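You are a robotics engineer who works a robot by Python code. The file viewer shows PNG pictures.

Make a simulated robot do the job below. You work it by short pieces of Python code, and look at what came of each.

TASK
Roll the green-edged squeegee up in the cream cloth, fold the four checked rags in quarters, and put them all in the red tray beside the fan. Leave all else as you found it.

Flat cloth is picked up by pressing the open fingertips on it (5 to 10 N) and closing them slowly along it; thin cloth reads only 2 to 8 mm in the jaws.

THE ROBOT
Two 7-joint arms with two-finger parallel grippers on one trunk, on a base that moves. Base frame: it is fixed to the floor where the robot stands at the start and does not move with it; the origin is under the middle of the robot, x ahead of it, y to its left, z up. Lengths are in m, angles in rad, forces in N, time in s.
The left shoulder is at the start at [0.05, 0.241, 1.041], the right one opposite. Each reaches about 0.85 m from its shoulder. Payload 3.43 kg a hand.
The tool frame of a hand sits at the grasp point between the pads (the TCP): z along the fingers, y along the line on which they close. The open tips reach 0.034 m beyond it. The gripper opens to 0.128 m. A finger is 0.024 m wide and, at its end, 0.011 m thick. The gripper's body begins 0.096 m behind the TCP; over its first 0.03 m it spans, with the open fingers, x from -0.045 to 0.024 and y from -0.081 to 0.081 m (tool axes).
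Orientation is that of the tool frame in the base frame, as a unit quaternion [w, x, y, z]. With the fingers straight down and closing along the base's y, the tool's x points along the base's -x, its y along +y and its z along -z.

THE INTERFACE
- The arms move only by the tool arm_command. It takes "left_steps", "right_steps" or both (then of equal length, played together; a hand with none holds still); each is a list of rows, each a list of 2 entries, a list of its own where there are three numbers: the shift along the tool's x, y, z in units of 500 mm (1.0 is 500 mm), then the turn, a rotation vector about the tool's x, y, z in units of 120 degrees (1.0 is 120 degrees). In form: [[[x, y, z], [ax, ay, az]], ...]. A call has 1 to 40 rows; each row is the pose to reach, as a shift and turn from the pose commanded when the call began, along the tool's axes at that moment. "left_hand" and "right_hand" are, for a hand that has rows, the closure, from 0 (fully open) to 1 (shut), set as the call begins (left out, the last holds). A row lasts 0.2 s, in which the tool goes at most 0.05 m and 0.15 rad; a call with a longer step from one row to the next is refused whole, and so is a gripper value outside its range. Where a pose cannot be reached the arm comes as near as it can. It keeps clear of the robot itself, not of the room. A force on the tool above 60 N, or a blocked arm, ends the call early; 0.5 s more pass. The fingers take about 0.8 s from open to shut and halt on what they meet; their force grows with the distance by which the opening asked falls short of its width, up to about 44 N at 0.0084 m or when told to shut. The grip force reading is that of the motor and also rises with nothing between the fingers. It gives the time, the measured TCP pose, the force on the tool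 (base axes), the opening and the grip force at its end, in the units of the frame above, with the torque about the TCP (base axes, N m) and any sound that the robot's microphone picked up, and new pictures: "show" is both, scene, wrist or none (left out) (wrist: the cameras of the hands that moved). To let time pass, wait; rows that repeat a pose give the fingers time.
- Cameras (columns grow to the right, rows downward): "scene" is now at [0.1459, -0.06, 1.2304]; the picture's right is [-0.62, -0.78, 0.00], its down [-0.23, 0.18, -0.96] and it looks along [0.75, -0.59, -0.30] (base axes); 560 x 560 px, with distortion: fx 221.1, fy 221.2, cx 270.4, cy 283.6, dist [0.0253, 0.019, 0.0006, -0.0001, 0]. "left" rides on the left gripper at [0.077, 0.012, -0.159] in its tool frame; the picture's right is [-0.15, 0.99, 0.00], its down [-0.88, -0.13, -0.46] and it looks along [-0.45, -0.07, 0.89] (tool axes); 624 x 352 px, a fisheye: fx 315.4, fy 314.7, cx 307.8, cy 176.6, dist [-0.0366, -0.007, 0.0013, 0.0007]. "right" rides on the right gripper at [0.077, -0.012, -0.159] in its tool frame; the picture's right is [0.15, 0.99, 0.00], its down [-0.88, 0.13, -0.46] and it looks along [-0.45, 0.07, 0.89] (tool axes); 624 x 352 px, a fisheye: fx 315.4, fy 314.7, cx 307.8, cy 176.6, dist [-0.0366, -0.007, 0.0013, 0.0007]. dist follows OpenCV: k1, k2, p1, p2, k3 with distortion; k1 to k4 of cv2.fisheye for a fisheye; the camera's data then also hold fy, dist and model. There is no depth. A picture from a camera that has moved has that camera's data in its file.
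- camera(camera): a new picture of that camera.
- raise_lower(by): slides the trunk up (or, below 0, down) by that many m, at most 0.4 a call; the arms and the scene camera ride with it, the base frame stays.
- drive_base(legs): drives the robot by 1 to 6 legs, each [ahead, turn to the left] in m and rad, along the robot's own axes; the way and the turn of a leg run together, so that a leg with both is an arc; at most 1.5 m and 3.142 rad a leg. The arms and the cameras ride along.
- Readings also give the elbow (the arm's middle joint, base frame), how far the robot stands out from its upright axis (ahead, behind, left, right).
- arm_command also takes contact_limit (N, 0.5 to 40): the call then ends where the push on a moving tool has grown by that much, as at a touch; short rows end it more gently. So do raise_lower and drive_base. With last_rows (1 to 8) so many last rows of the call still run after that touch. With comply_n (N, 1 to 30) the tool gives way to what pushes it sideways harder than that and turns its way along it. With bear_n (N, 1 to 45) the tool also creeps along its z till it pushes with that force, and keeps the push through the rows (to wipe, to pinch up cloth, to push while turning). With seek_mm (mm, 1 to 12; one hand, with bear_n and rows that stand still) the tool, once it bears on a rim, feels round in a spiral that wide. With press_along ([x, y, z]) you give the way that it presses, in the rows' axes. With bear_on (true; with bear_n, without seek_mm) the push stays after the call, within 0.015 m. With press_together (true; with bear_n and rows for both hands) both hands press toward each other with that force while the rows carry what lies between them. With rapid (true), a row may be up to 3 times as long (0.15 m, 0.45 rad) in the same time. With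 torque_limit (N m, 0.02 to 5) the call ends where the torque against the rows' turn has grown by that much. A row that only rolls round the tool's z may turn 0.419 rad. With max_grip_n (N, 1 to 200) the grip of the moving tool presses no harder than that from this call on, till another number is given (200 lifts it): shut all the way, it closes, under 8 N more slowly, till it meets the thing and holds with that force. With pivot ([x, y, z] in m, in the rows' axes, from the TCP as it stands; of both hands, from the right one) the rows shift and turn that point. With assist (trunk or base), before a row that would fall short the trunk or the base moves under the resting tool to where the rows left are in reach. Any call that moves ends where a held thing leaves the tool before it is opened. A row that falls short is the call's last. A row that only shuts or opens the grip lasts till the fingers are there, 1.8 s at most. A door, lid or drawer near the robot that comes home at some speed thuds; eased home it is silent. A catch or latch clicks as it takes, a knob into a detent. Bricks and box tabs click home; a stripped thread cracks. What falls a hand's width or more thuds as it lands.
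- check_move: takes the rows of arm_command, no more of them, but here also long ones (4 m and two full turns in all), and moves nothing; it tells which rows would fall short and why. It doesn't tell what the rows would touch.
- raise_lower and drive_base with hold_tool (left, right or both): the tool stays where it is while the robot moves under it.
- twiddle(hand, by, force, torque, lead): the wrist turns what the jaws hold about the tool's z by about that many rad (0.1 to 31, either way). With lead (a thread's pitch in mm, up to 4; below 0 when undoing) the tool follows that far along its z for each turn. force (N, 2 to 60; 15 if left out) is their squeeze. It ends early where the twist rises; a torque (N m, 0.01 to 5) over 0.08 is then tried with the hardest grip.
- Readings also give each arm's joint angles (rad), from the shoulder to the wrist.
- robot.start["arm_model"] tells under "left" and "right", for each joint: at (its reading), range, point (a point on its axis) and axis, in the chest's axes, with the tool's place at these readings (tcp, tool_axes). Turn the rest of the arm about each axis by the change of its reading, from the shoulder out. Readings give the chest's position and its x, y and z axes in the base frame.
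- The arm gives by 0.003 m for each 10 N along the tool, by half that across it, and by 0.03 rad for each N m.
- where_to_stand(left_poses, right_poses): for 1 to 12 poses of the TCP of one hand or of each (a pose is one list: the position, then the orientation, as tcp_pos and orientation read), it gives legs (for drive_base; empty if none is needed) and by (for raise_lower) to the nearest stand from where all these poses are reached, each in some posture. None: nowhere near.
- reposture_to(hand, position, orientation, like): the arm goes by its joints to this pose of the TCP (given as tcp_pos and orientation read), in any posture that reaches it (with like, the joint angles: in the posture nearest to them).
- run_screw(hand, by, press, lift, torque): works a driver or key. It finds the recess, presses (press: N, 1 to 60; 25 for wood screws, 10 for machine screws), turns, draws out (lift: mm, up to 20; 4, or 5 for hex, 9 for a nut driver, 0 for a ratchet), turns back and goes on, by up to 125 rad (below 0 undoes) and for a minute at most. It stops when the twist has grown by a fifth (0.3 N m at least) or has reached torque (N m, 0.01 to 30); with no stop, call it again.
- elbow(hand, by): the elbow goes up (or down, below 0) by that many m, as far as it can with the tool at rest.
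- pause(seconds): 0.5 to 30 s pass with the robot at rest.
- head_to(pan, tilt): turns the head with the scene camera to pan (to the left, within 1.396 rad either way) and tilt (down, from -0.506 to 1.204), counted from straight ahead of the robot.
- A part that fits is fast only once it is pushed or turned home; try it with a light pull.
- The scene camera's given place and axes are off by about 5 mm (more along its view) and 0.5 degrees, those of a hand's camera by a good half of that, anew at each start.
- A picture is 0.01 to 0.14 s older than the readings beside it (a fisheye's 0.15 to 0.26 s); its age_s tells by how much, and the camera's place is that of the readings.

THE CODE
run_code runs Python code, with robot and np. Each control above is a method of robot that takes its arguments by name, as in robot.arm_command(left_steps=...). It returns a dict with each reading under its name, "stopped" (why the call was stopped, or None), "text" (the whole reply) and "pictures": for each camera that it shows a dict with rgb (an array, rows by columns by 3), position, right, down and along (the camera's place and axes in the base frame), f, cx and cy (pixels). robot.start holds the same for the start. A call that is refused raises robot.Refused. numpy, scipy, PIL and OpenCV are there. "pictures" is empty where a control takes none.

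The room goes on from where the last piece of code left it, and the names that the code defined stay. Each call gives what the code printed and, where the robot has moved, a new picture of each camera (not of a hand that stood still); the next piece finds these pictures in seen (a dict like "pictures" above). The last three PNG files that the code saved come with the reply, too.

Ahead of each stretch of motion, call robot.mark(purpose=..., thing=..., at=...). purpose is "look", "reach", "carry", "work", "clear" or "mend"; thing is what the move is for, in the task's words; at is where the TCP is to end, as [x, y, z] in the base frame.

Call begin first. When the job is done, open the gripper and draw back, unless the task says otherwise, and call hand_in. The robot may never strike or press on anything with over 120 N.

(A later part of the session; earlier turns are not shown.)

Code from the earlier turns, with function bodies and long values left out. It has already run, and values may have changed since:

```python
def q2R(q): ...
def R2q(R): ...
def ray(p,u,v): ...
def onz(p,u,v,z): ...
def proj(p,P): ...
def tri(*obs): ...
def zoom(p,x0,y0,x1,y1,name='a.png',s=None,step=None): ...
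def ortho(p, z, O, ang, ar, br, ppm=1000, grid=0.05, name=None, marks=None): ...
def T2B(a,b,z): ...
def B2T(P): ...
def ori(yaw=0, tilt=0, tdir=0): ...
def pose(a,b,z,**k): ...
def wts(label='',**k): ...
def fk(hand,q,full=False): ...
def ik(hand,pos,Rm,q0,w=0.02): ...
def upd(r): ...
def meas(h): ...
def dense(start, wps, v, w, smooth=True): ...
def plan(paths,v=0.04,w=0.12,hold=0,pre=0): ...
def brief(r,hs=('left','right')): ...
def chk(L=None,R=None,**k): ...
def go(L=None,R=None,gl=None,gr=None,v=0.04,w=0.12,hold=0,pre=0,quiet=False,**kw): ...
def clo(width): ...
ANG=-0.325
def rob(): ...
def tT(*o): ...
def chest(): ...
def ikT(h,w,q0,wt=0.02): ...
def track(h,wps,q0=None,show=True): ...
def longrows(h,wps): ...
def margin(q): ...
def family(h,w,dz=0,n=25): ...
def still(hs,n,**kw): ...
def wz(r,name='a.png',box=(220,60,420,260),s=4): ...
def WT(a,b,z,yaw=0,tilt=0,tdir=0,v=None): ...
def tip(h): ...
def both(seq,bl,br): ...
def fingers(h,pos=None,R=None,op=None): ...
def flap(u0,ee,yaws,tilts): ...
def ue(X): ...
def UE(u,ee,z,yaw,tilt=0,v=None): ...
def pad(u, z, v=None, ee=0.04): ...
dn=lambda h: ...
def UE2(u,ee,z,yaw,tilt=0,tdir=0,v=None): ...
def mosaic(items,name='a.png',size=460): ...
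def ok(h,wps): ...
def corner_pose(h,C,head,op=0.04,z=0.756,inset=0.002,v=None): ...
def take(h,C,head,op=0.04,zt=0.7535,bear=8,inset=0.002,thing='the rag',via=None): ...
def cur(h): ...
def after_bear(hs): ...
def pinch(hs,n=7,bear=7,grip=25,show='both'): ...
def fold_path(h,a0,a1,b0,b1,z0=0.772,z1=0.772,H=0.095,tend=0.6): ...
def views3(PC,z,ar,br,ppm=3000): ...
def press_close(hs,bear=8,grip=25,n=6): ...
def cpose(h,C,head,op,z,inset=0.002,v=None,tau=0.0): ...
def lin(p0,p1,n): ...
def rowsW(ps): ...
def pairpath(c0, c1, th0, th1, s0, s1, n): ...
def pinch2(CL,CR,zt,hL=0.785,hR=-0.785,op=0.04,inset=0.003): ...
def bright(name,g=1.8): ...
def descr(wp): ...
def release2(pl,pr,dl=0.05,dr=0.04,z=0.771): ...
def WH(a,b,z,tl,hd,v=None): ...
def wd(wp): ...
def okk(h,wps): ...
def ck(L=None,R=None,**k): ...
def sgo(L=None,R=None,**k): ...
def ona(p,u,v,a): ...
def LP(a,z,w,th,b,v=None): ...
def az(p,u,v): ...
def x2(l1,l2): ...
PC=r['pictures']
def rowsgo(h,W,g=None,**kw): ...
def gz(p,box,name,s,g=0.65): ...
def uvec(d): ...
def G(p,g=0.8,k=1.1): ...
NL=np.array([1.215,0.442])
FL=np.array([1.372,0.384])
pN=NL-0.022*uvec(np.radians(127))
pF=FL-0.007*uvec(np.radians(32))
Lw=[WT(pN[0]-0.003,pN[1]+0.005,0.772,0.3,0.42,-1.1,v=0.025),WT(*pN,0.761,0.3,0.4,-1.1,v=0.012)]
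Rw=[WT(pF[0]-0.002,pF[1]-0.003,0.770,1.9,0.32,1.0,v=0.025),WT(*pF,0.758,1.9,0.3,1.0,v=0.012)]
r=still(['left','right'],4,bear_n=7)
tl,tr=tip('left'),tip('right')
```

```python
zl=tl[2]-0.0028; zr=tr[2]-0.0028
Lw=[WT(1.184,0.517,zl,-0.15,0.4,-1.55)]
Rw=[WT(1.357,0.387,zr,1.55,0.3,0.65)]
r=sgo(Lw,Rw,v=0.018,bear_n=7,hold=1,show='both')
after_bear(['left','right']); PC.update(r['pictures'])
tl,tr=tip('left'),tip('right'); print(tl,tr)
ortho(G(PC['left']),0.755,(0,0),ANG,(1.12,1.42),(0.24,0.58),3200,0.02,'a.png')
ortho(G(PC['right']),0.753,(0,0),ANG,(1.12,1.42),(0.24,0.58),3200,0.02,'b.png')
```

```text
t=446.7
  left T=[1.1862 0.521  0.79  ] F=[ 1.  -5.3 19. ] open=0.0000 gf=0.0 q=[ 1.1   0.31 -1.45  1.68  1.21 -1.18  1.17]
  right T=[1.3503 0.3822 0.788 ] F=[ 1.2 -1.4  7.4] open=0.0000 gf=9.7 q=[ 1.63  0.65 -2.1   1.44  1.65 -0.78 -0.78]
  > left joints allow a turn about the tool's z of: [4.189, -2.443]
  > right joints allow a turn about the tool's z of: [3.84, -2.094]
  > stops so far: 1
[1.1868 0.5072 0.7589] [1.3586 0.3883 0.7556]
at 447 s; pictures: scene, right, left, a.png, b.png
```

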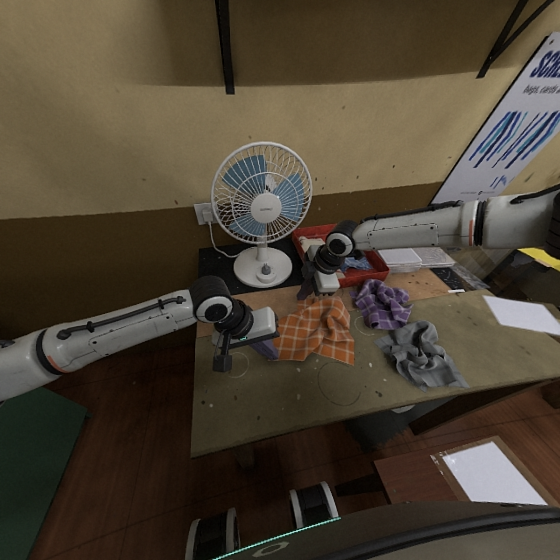

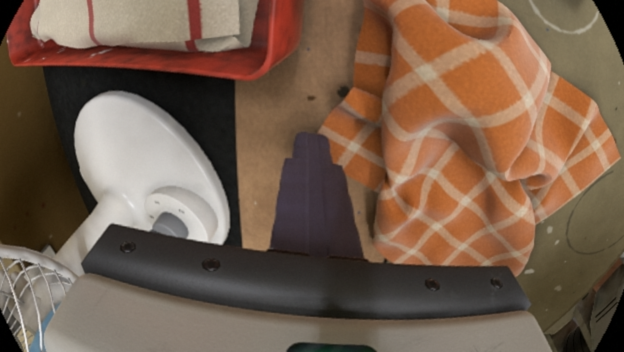

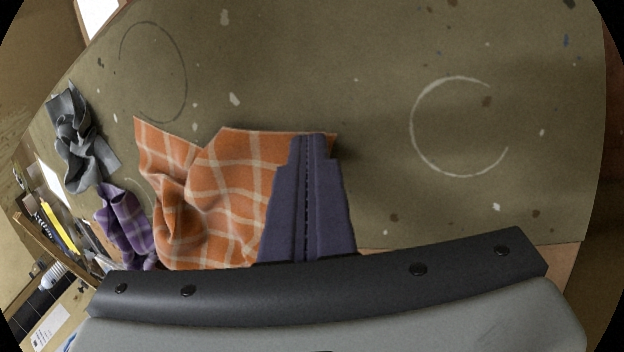

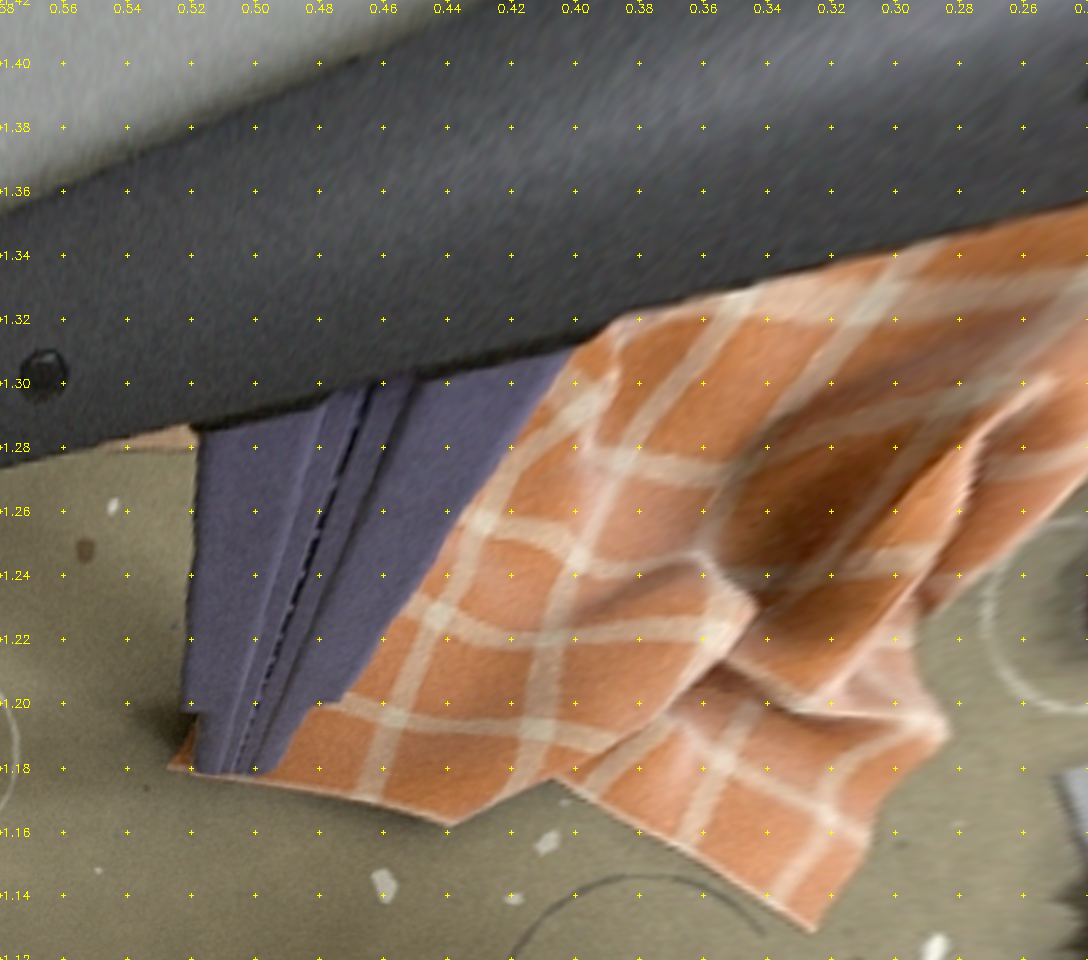

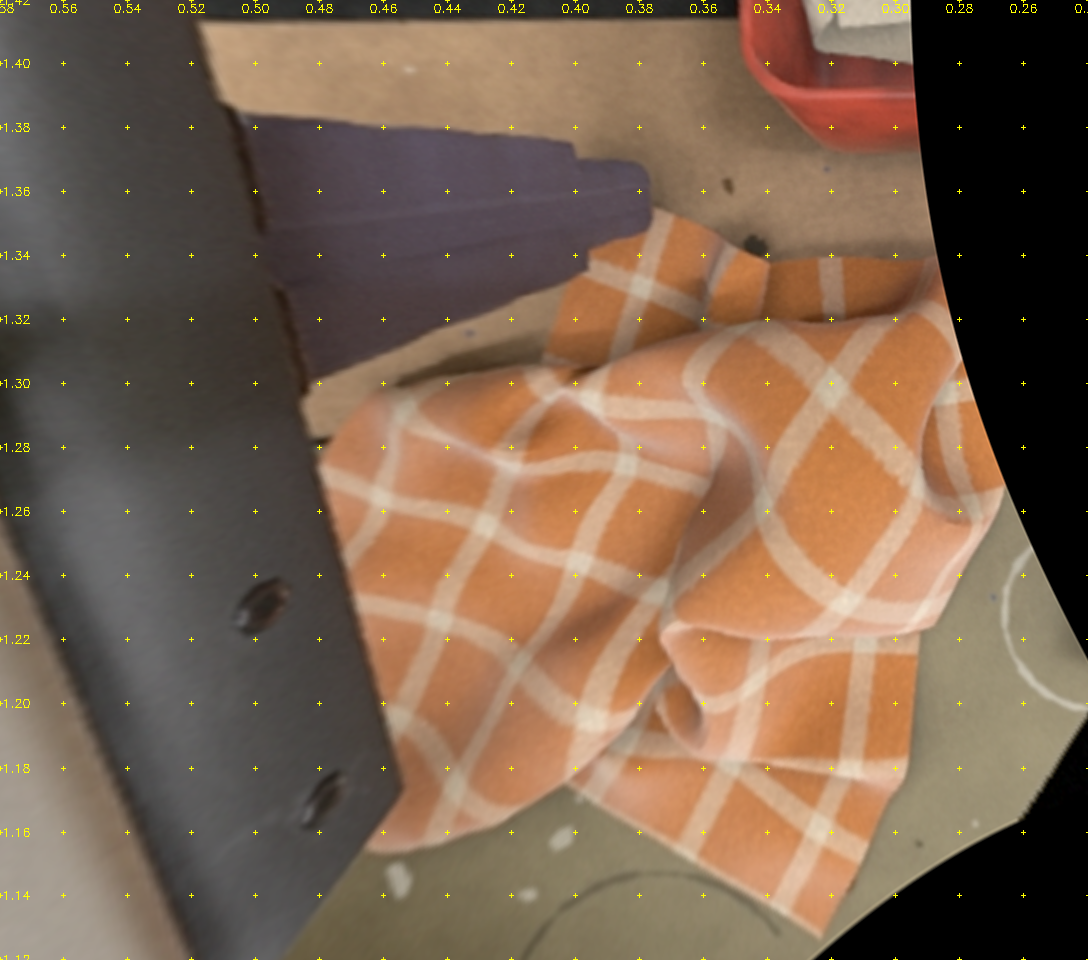

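```python
def avgscene(n=4,g=0.7,k=1.15):
    ims=[robot.camera(camera='scene')['pictures']['scene'] for _ in range(n)]
    S=dict(ims[0]); x=np.mean([i['rgb'].astype(float) for i in ims],0)
    S['rgb']=np.clip((x/255)**g*255*k,0,255).astype(np.uint8); PC['scene']=ims[0]; return S
S=avgscene()
zoom(S,255,280,365,375,'a.png',s=11)
ortho(S,0.757,(0,0),ANG,(1.08,1.42),(0.22,0.60),2800,0.02,'b.png')
```

```text
at 447 s; pictures: a.png, b.png
```

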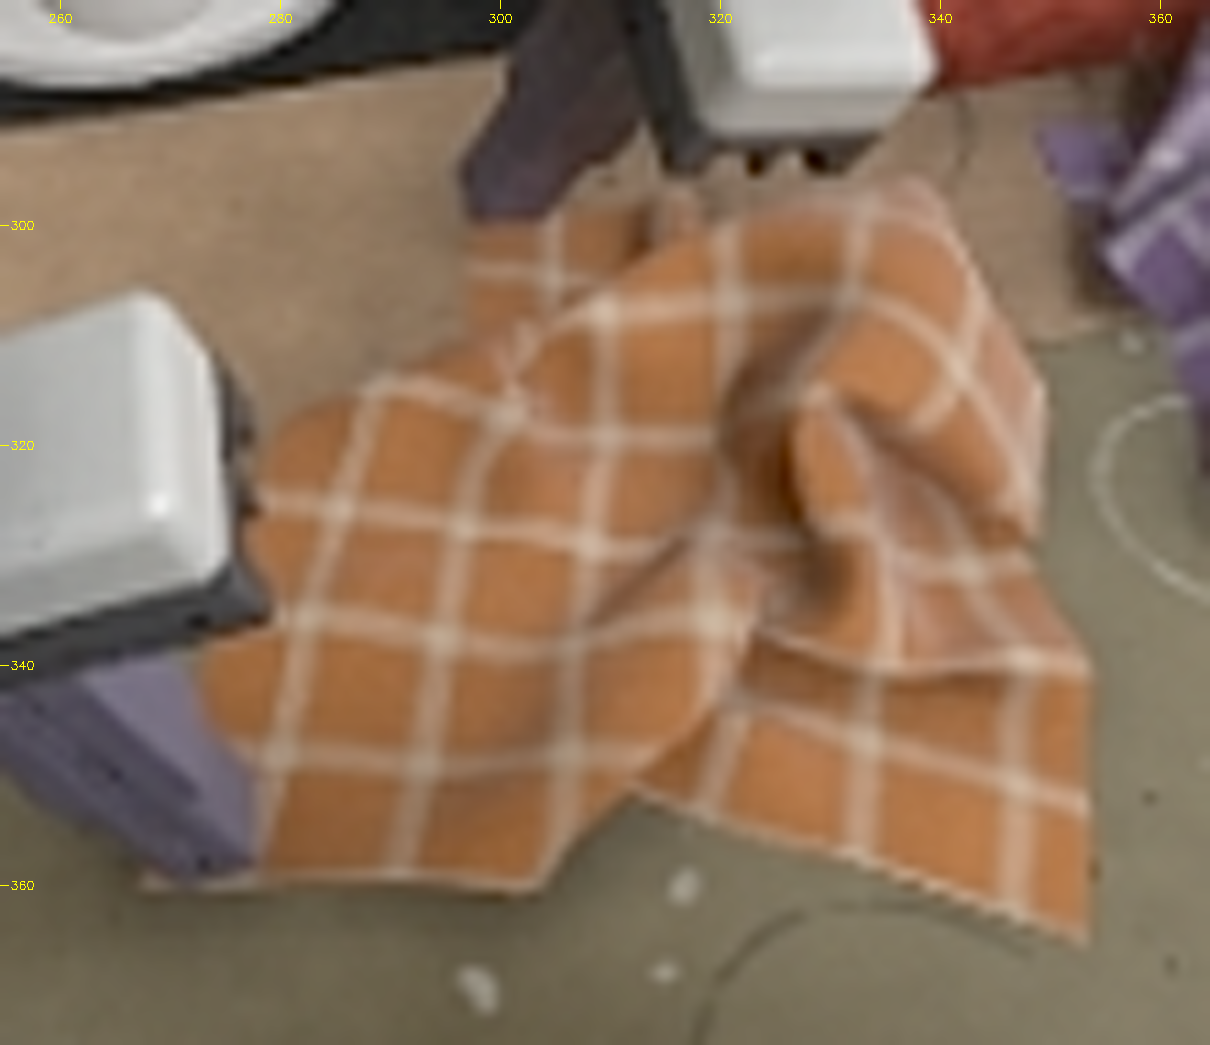

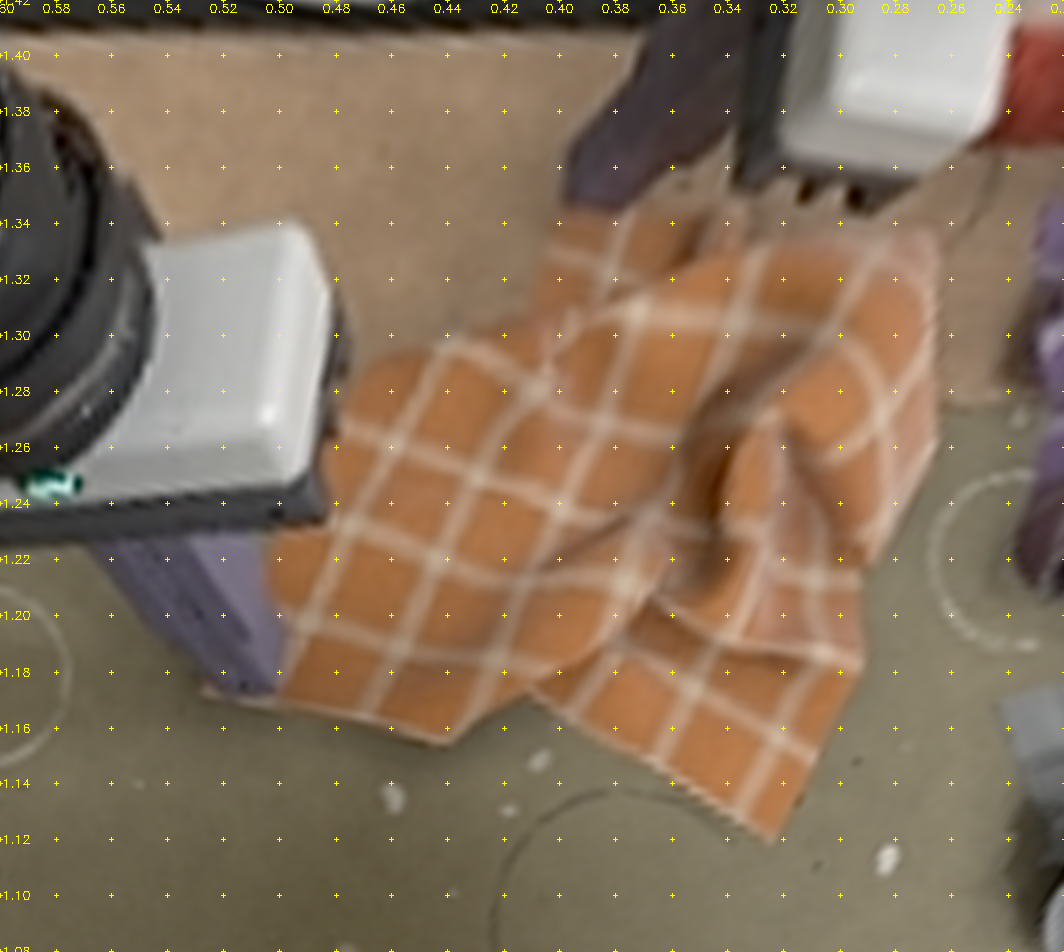

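```python
Lw=[WT(tl[0]-0.033,tl[1]+0.002,tl[2]-0.002,-0.15,0.4,-1.55)]
Rw=[WT(tr[0],tr[1],tr[2]-0.0025,1.55,0.3,0.65)]
r=sgo(Lw,Rw,v=0.012,hold=1,show='both')
PC.update(r['pictures'])
tl,tr=tip('left'),tip('right'); print(tl,tr)
S=avgscene(3)
ortho(S,0.757,(0,0),ANG,(1.08,1.42),(0.22,0.60),2800,0.02,'a.png')
ortho(G(PC['right']),0.753,(0,0),ANG,(1.12,1.42),(0.24,0.58),3200,0.02,'b.png')
```

```text
t=447.6
  left T=[1.1547 0.5251 0.7901] F=[ 3.9 -1.6 18.4] open=0.0000 gf=0.0 q=[ 1.09  0.33 -1.47  1.79  1.15 -1.22  1.28]
  right T=[1.3506 0.3824 0.788 ] F=[ 0.8 -1.3  6.4] open=0.0000 gf=9.9 q=[ 1.63  0.64 -2.1   1.43  1.66 -0.79 -0.79]
  > left joints allow a turn about the tool's z of: [4.363, -2.269]
  > right joints allow a turn about the tool's z of: [3.84, -2.094]
  > stops so far: 1
[1.1552 0.5121 0.7587] [1.3587 0.3885 0.7555]
at 448 s; pictures: scene, left, a.png, b.png
```

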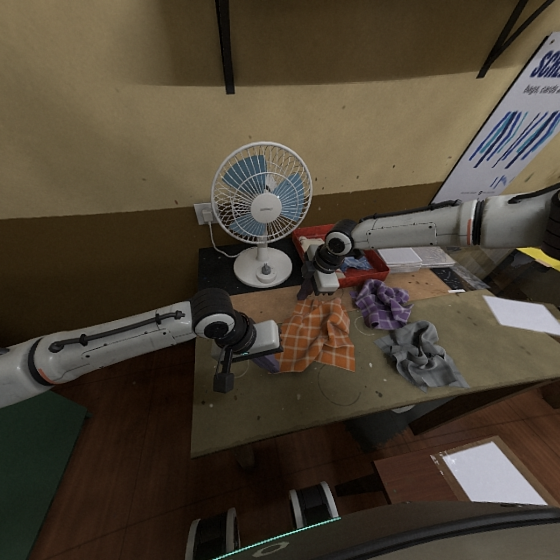

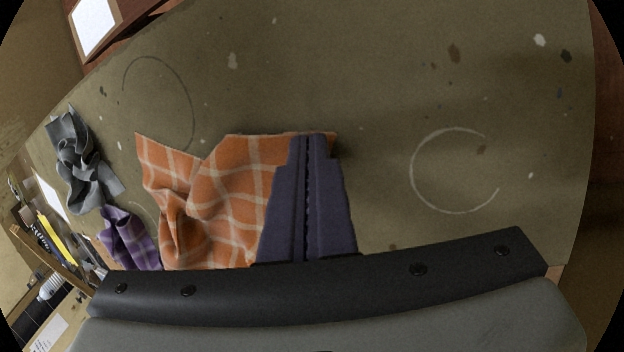

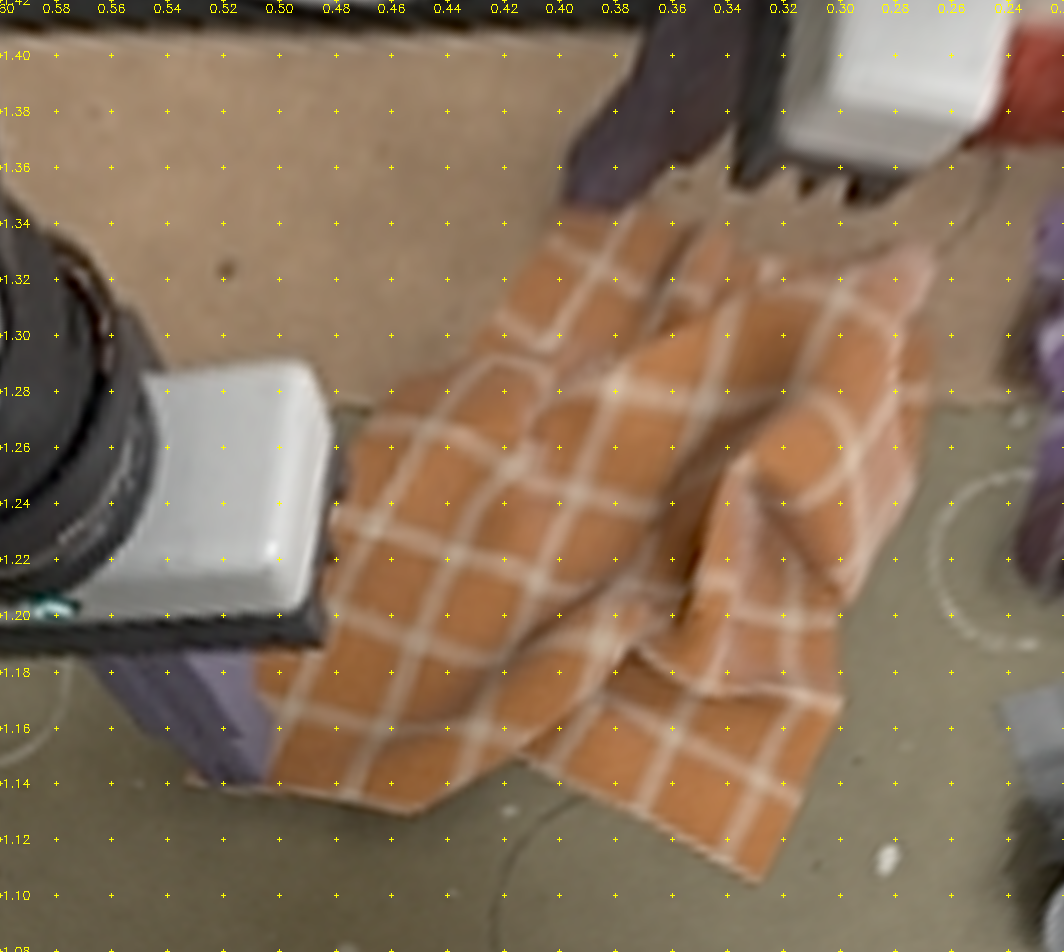

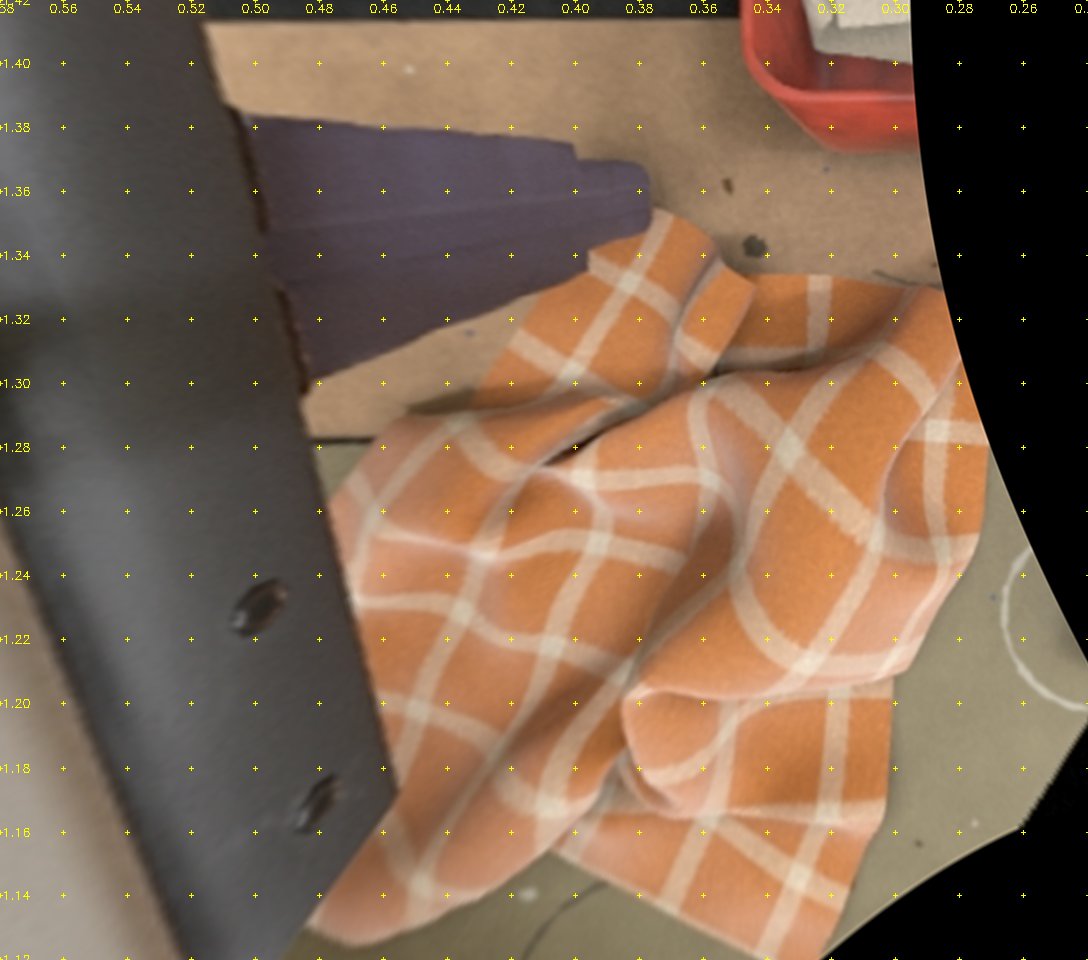

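```python
NL=np.array([1.136,0.538]); FL=np.array([1.359,0.397])
hN=np.radians(122); hF=np.radians(6)
Lw=[WT(tl[0]-0.013,tl[1]+0.006,tl[2]-0.002,-0.15,0.4,-1.55)]
r=sgo(Lw,None,v=0.008,quiet=True)
robot.mark(purpose='reach',thing='the orange checked rag',at=list(map(float,T2B(1.33,0.394,0.79))))
Lw=[WT(tl[0]-0.013,tl[1]+0.008,0.775,-0.15,0.38,-1.55,v=0.012),cpose('left',NL,hN,0.056,0.80,inset=0.004,tau=0.1)]
Rw=[WT(tr[0],tr[1],0.772,1.55,0.28,0.65,v=0.012),cpose('right',FL,hF,0.05,0.795,inset=0.004)]
print(ck(Lw,Rw))
r=go(Lw[:1],Rw[:1],quiet=True)
r=sgo(Lw[1:],Rw[1:],gl=clo(0.056),gr=clo(0.05),max_grip_n=200,hold=1,show='both')
PC.update(r['pictures'])
ortho(G(PC['left']),0.755,(0,0),ANG,(1.08,1.28),(0.40,0.60),4500,0.02,'a.png')
ortho(G(PC['right']),0.753,(0,0),ANG,(1.22,1.40),(0.30,0.50),4500,0.02,'b.png')
```

```text
every row is in reach
t=451.6
  left T=[1.1515 0.5132 0.8338] F=[-0.3  1.9  0.7] open=0.0557 gf=0.0 q=[ 1.18  0.07 -1.42  1.68  1.14 -1.64  2.11]
  right T=[1.3288 0.3935 0.8265] F=[-0.8  0.7 -1.9] open=0.0506 gf=0.0 q=[ 1.69  0.47 -2.06  1.28  1.82 -1.2  -0.94]
  > left joints allow a turn about the tool's z of: [5.061, -1.222]
  > right joints allow a turn about the tool's z of: [4.014, -2.094]
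  > stops so far: 1
at 452 s; pictures: scene, right, left, a.png, b.png
```

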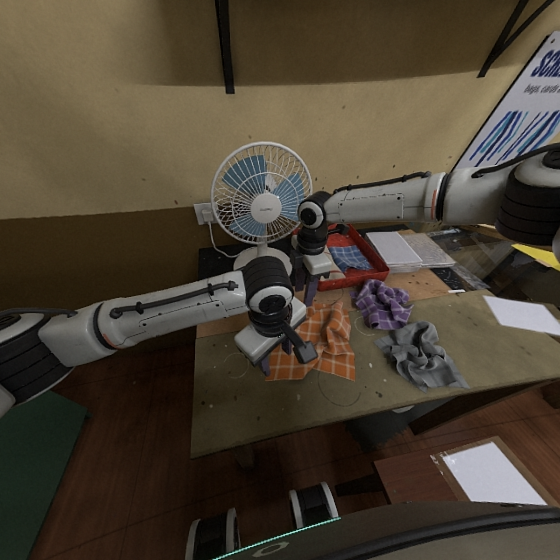

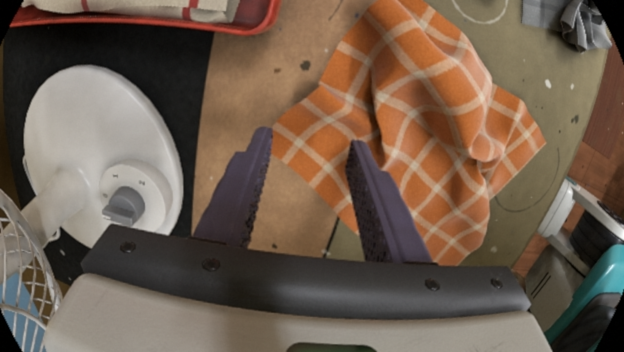

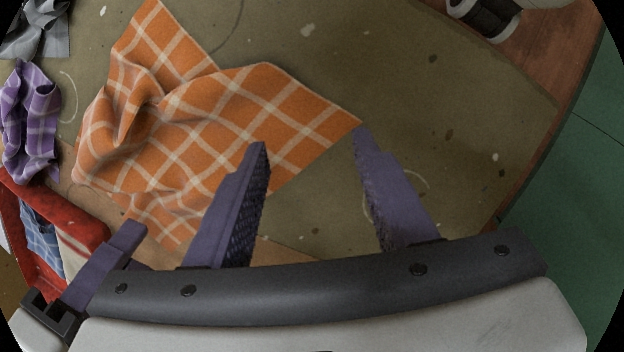

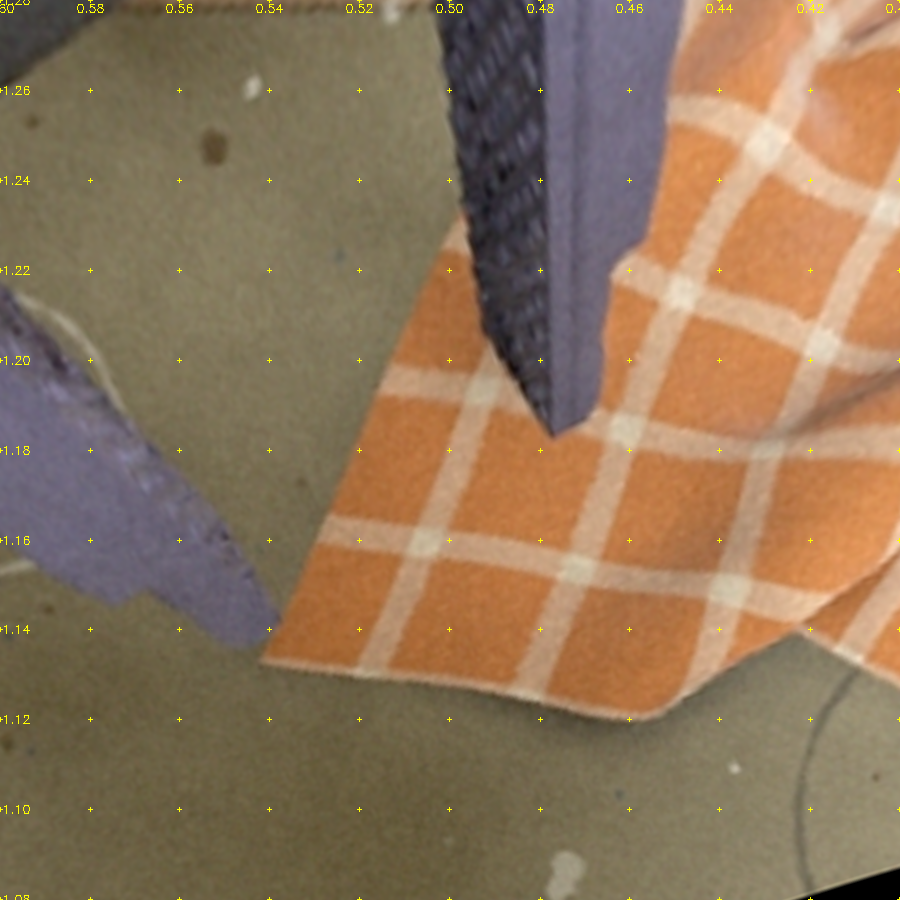

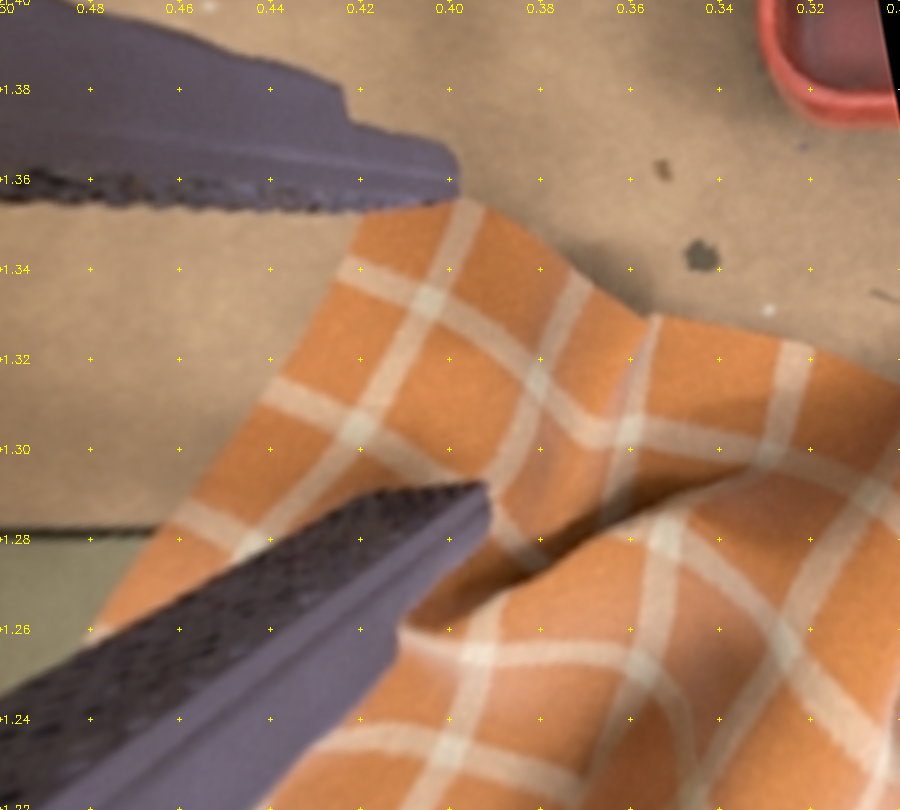

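```python
S=avgscene(3)
ortho(S,0.753,(0,0),ANG,(1.22,1.40),(0.30,0.50),4500,0.02,'a.png')
ortho(G(PC['left']),0.753,(0,0),ANG,(1.22,1.40),(0.30,0.50),4500,0.02,'b.png')
r=robot.camera(camera='right'); PC['right']=r['pictures']['right']
ortho(G(PC['right']),0.753,(0,0),ANG,(1.22,1.40),(0.30,0.50),4500,0.02,'c.png')
```

```text
at 452 s; pictures: a.png, b.png, c.png
```

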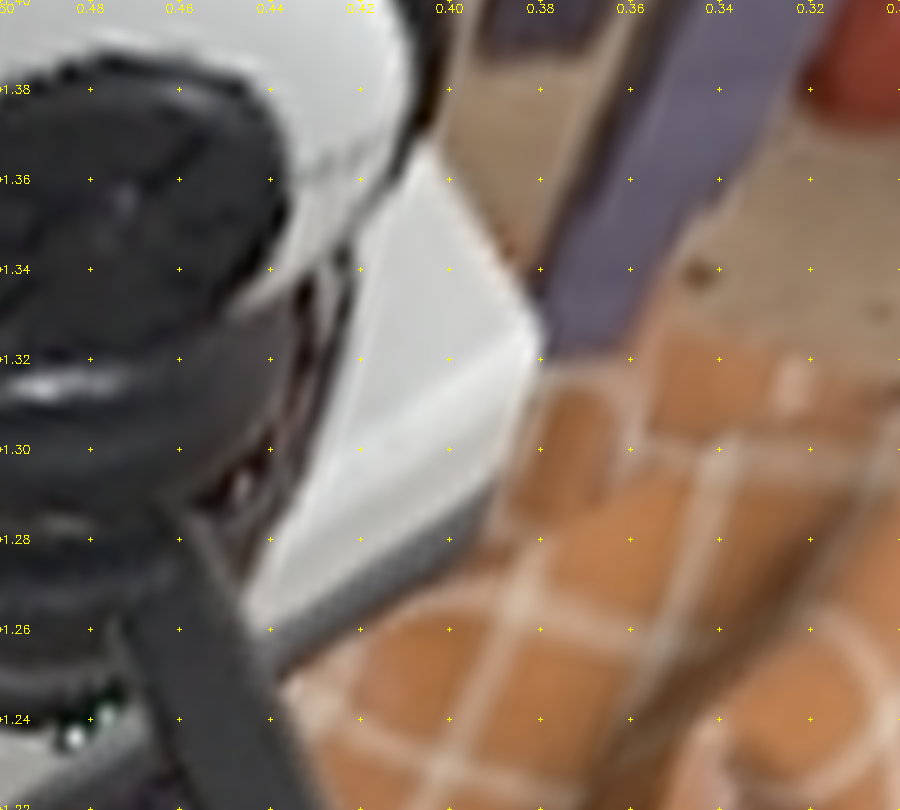

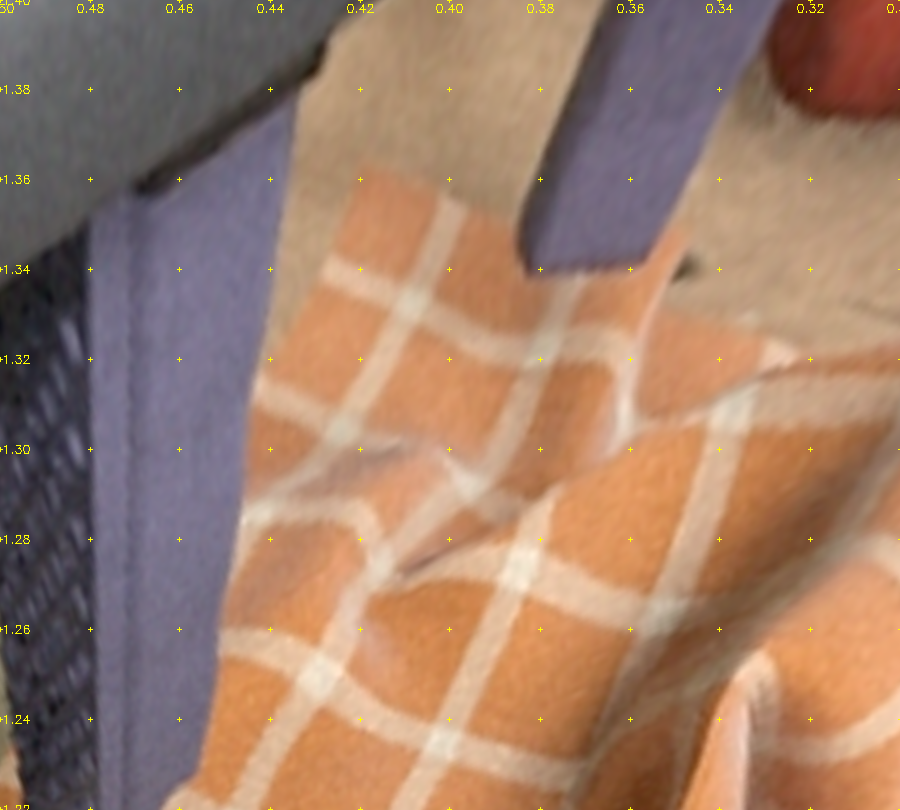

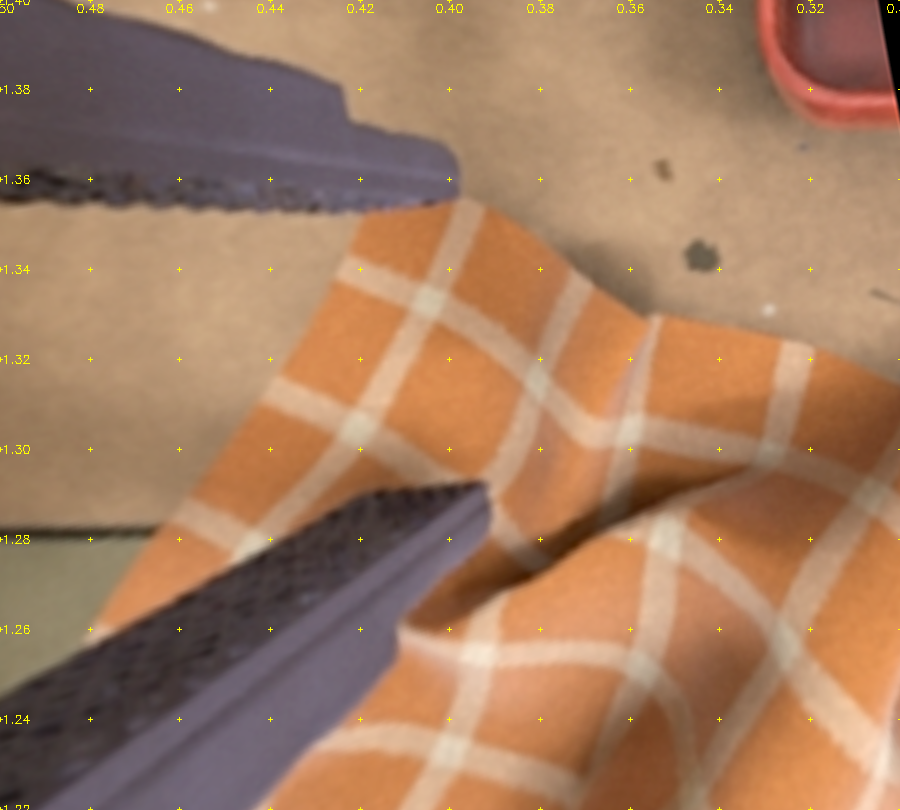

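```python
def land(h,C,head,op,zt,inset=0.004,bear=7,thing='the rag',grip=25,via=None):
    K='L' if h=='left' else 'R'; g='gl' if h=='left' else 'gr'
    d=uvec(head); P=np.array(C)-d*(inset+op/2)
    yaw=head+np.pi/2 if h=='right' else head-np.pi/2
    robot.mark(purpose='reach',thing=thing,at=list(map(float,T2B(*P,zt+0.034))))
    r=sgo(**{K:(via or [])+[WT(*P,zt+0.022,yaw,v=0.025),WT(*P,zt+0.011,yaw,v=0.012)],g:clo(op)},max_grip_n=200,quiet=True)
    err=np.r_[P,zt+0.011]-tip(h); print('err',err)
    r=go(**{K:[WT(*(P+err[:2]),zt+0.002+err[2],yaw,v=0.012)]},quiet=True)
    robot.mark(purpose='work',thing=thing,at=list(map(float,T2B(*P,zt+0.034))))
    r=pinch([h],n=4,bear=bear,grip=grip); PC.update(r['pictures'])
    return r
FL=np.array([1.363,0.417]); hF=np.radians(15)
r=land('right',FL,hF,0.055,0.7515,thing='the orange checked rag')
r2=robot.camera(camera='left'); PC['left']=r2['pictures']['left']
r2=robot.camera(camera='right'); PC['right']=r2['pictures']['right']
wz({'right':PC['right']})
ortho(G(PC['left']),0.755,(0,0),ANG,(1.08,1.40),(0.30,0.60),3200,0.02,'b.png')
```

```text
err [0.002  0.0004 0.0028]
t=454.0
  right T=[1.3339 0.4095 0.7853] F=[-2.4 -0.5  6.4] open=0.0554 gf=0.1 q=[ 1.6   0.4  -2.08  1.19  1.8  -1.13 -1.1 ]
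  > right joints allow a turn about the tool's z of: [4.189, -1.92]
  > stops so far: 1
t=457.6
  right T=[1.3347 0.4093 0.7852] F=[-0.4 -1.7  6.2] open=0.0026 gf=21.9 q=[ 1.6   0.39 -2.07  1.18  1.8  -1.14 -1.1 ]
  > right joints allow a turn about the tool's z of: [4.189, -1.92]
  > stops so far: 1
right tip [1.3343 0.4091 0.7512]
at 458 s; pictures: scene, right, a.png, b.png
```

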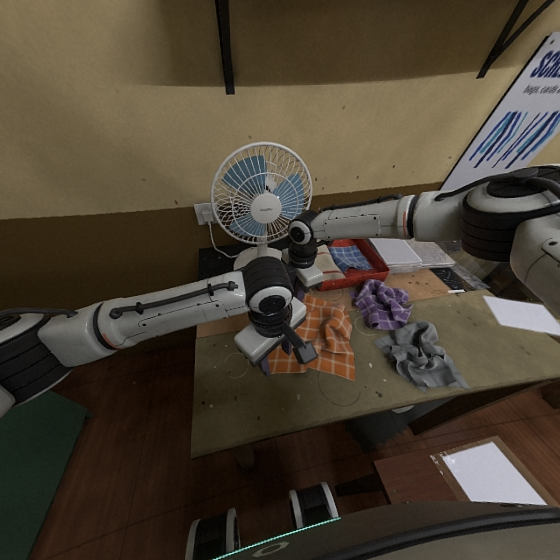

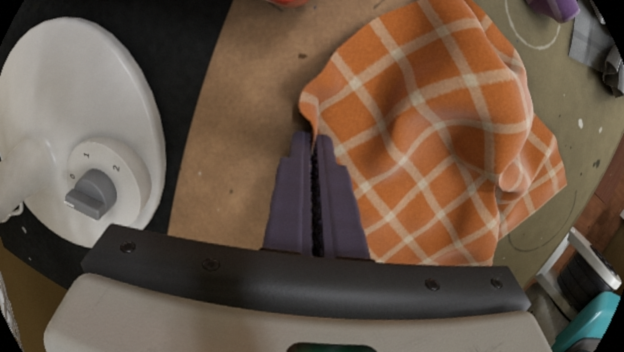

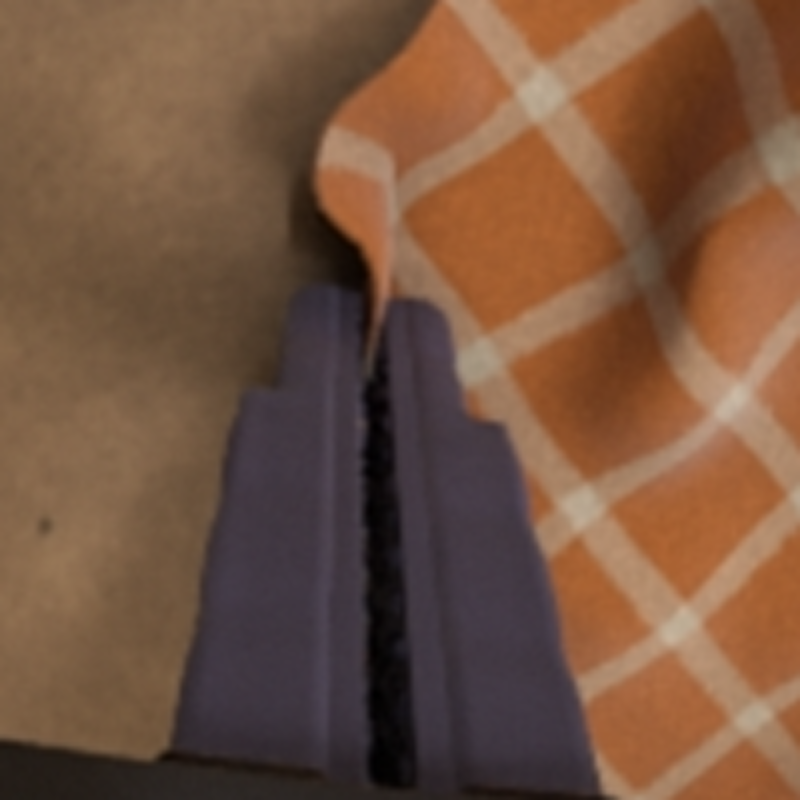

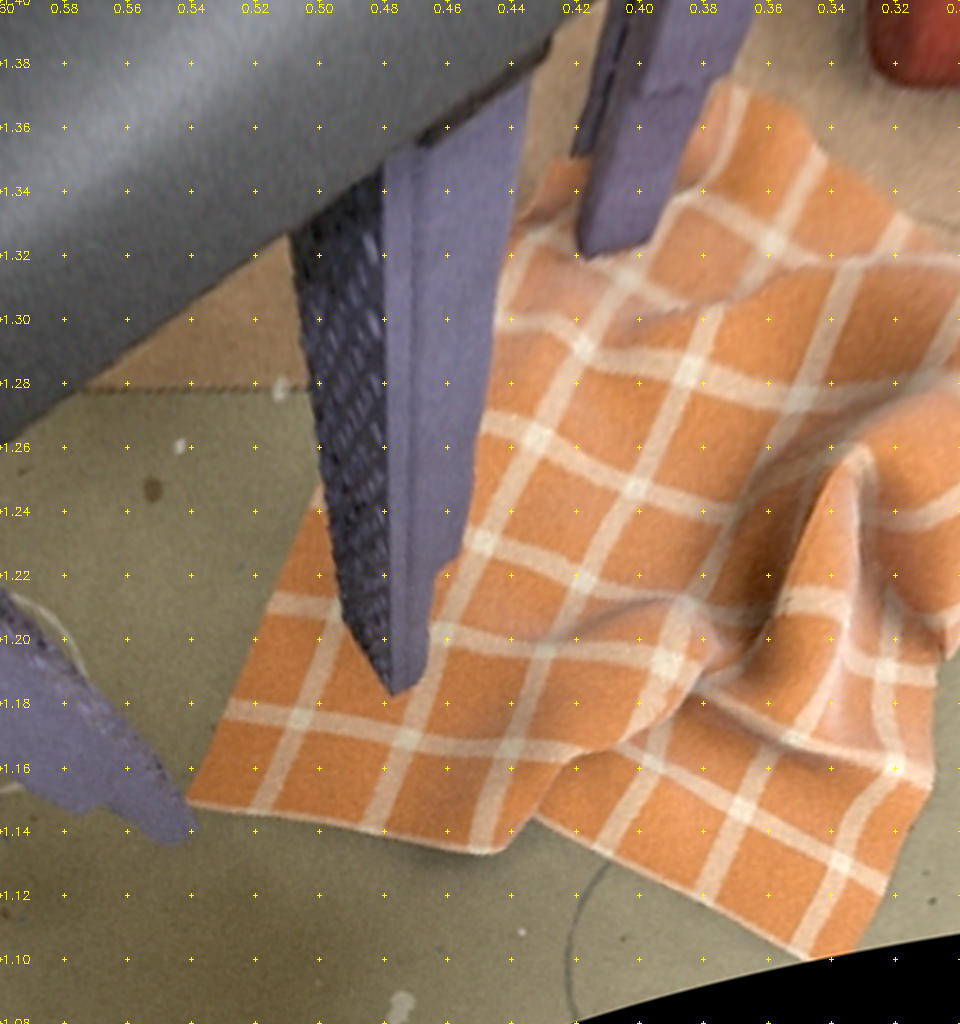

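```python
def land2(h,C,head,op,zt,slack,inset=0.004,bear=7,thing='the rag',grip=25,via=None):
    # as land, but the other hand gives slack between the press and the closing
    K='L' if h=='left' else 'R'; g='gl' if h=='left' else 'gr'; O='R' if h=='left' else 'L'
    d=uvec(head); P=np.array(C)-d*(inset+op/2)
    yaw=head+np.pi/2 if h=='right' else head-np.pi/2
    robot.mark(purpose='reach',thing=thing,at=list(map(float,T2B(*P,zt+0.034))))
    r=sgo(**{K:(via or [])+[WT(*P,zt+0.022,yaw,v=0.025),WT(*P,zt+0.011,yaw,v=0.012)],g:clo(op)},max_grip_n=200,quiet=True)
    err=np.r_[P,zt+0.011]-tip(h); print('err',err)
    r=go(**{K:[WT(*(P+err[:2]),zt+0.001+err[2],yaw,v=0.012)]},quiet=True)
    robot.mark(purpose='work',thing=thing,at=list(map(float,T2B(*P,zt+0.034))))
    r=still([h],3,bear_n=bear); after_bear([h])
    r=sgo(**{O:slack},quiet=True)
    r=still([h],5,bear_n=bear,max_grip_n=grip,show='both',**{h+'_hand':1.0}); after_bear([h])
    print(h,'tip',tip(h)); PC.update(r['pictures'])
    return r
NL=np.array([1.149,0.542]); hN=np.radians(120)
slack=[WT(1.331,0.410,0.762,hF+np.pi/2,0.06,1.9,v=0.012),WT(1.312,0.418,0.768,hF+np.pi/2-0.1,0.25,1.9,v=0.015)]
print(ck([cpose('left',NL,hN,0.056,0.753,inset=0.004)],slack))
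r=land2('left',NL,hN,0.056,0.7535,slack,thing='the orange checked rag')
r2=robot.camera(camera='left'); PC['left']=r2['pictures']['left']
wz({'left':PC['left']})
```

```text
every row is in reach
err [-0.0008 -0.0002 -0.0002]
t=460.7
  left T=[1.1652 0.5135 0.788 ] F=[ 1.2  2.2 10.1] open=0.0557 gf=0.8 q=[ 1.16  0.   -1.5   1.48  1.15 -1.6   1.97]
  > left joints allow a turn about the tool's z of: [5.061, -1.396]
  > stops so far: 1
t=465.5
  left T=[1.1654 0.5135 0.788 ] F=[1.  1.9 8.1] open=0.0024 gf=22.4 q=[ 1.16  0.01 -1.49  1.48  1.15 -1.6   1.97]
  > left joints allow a turn about the tool's z of: [5.061, -1.396]
  > stops so far: 1
left tip [1.1656 0.5134 0.754 ]
at 466 s; pictures: scene, right, left, a.png
```

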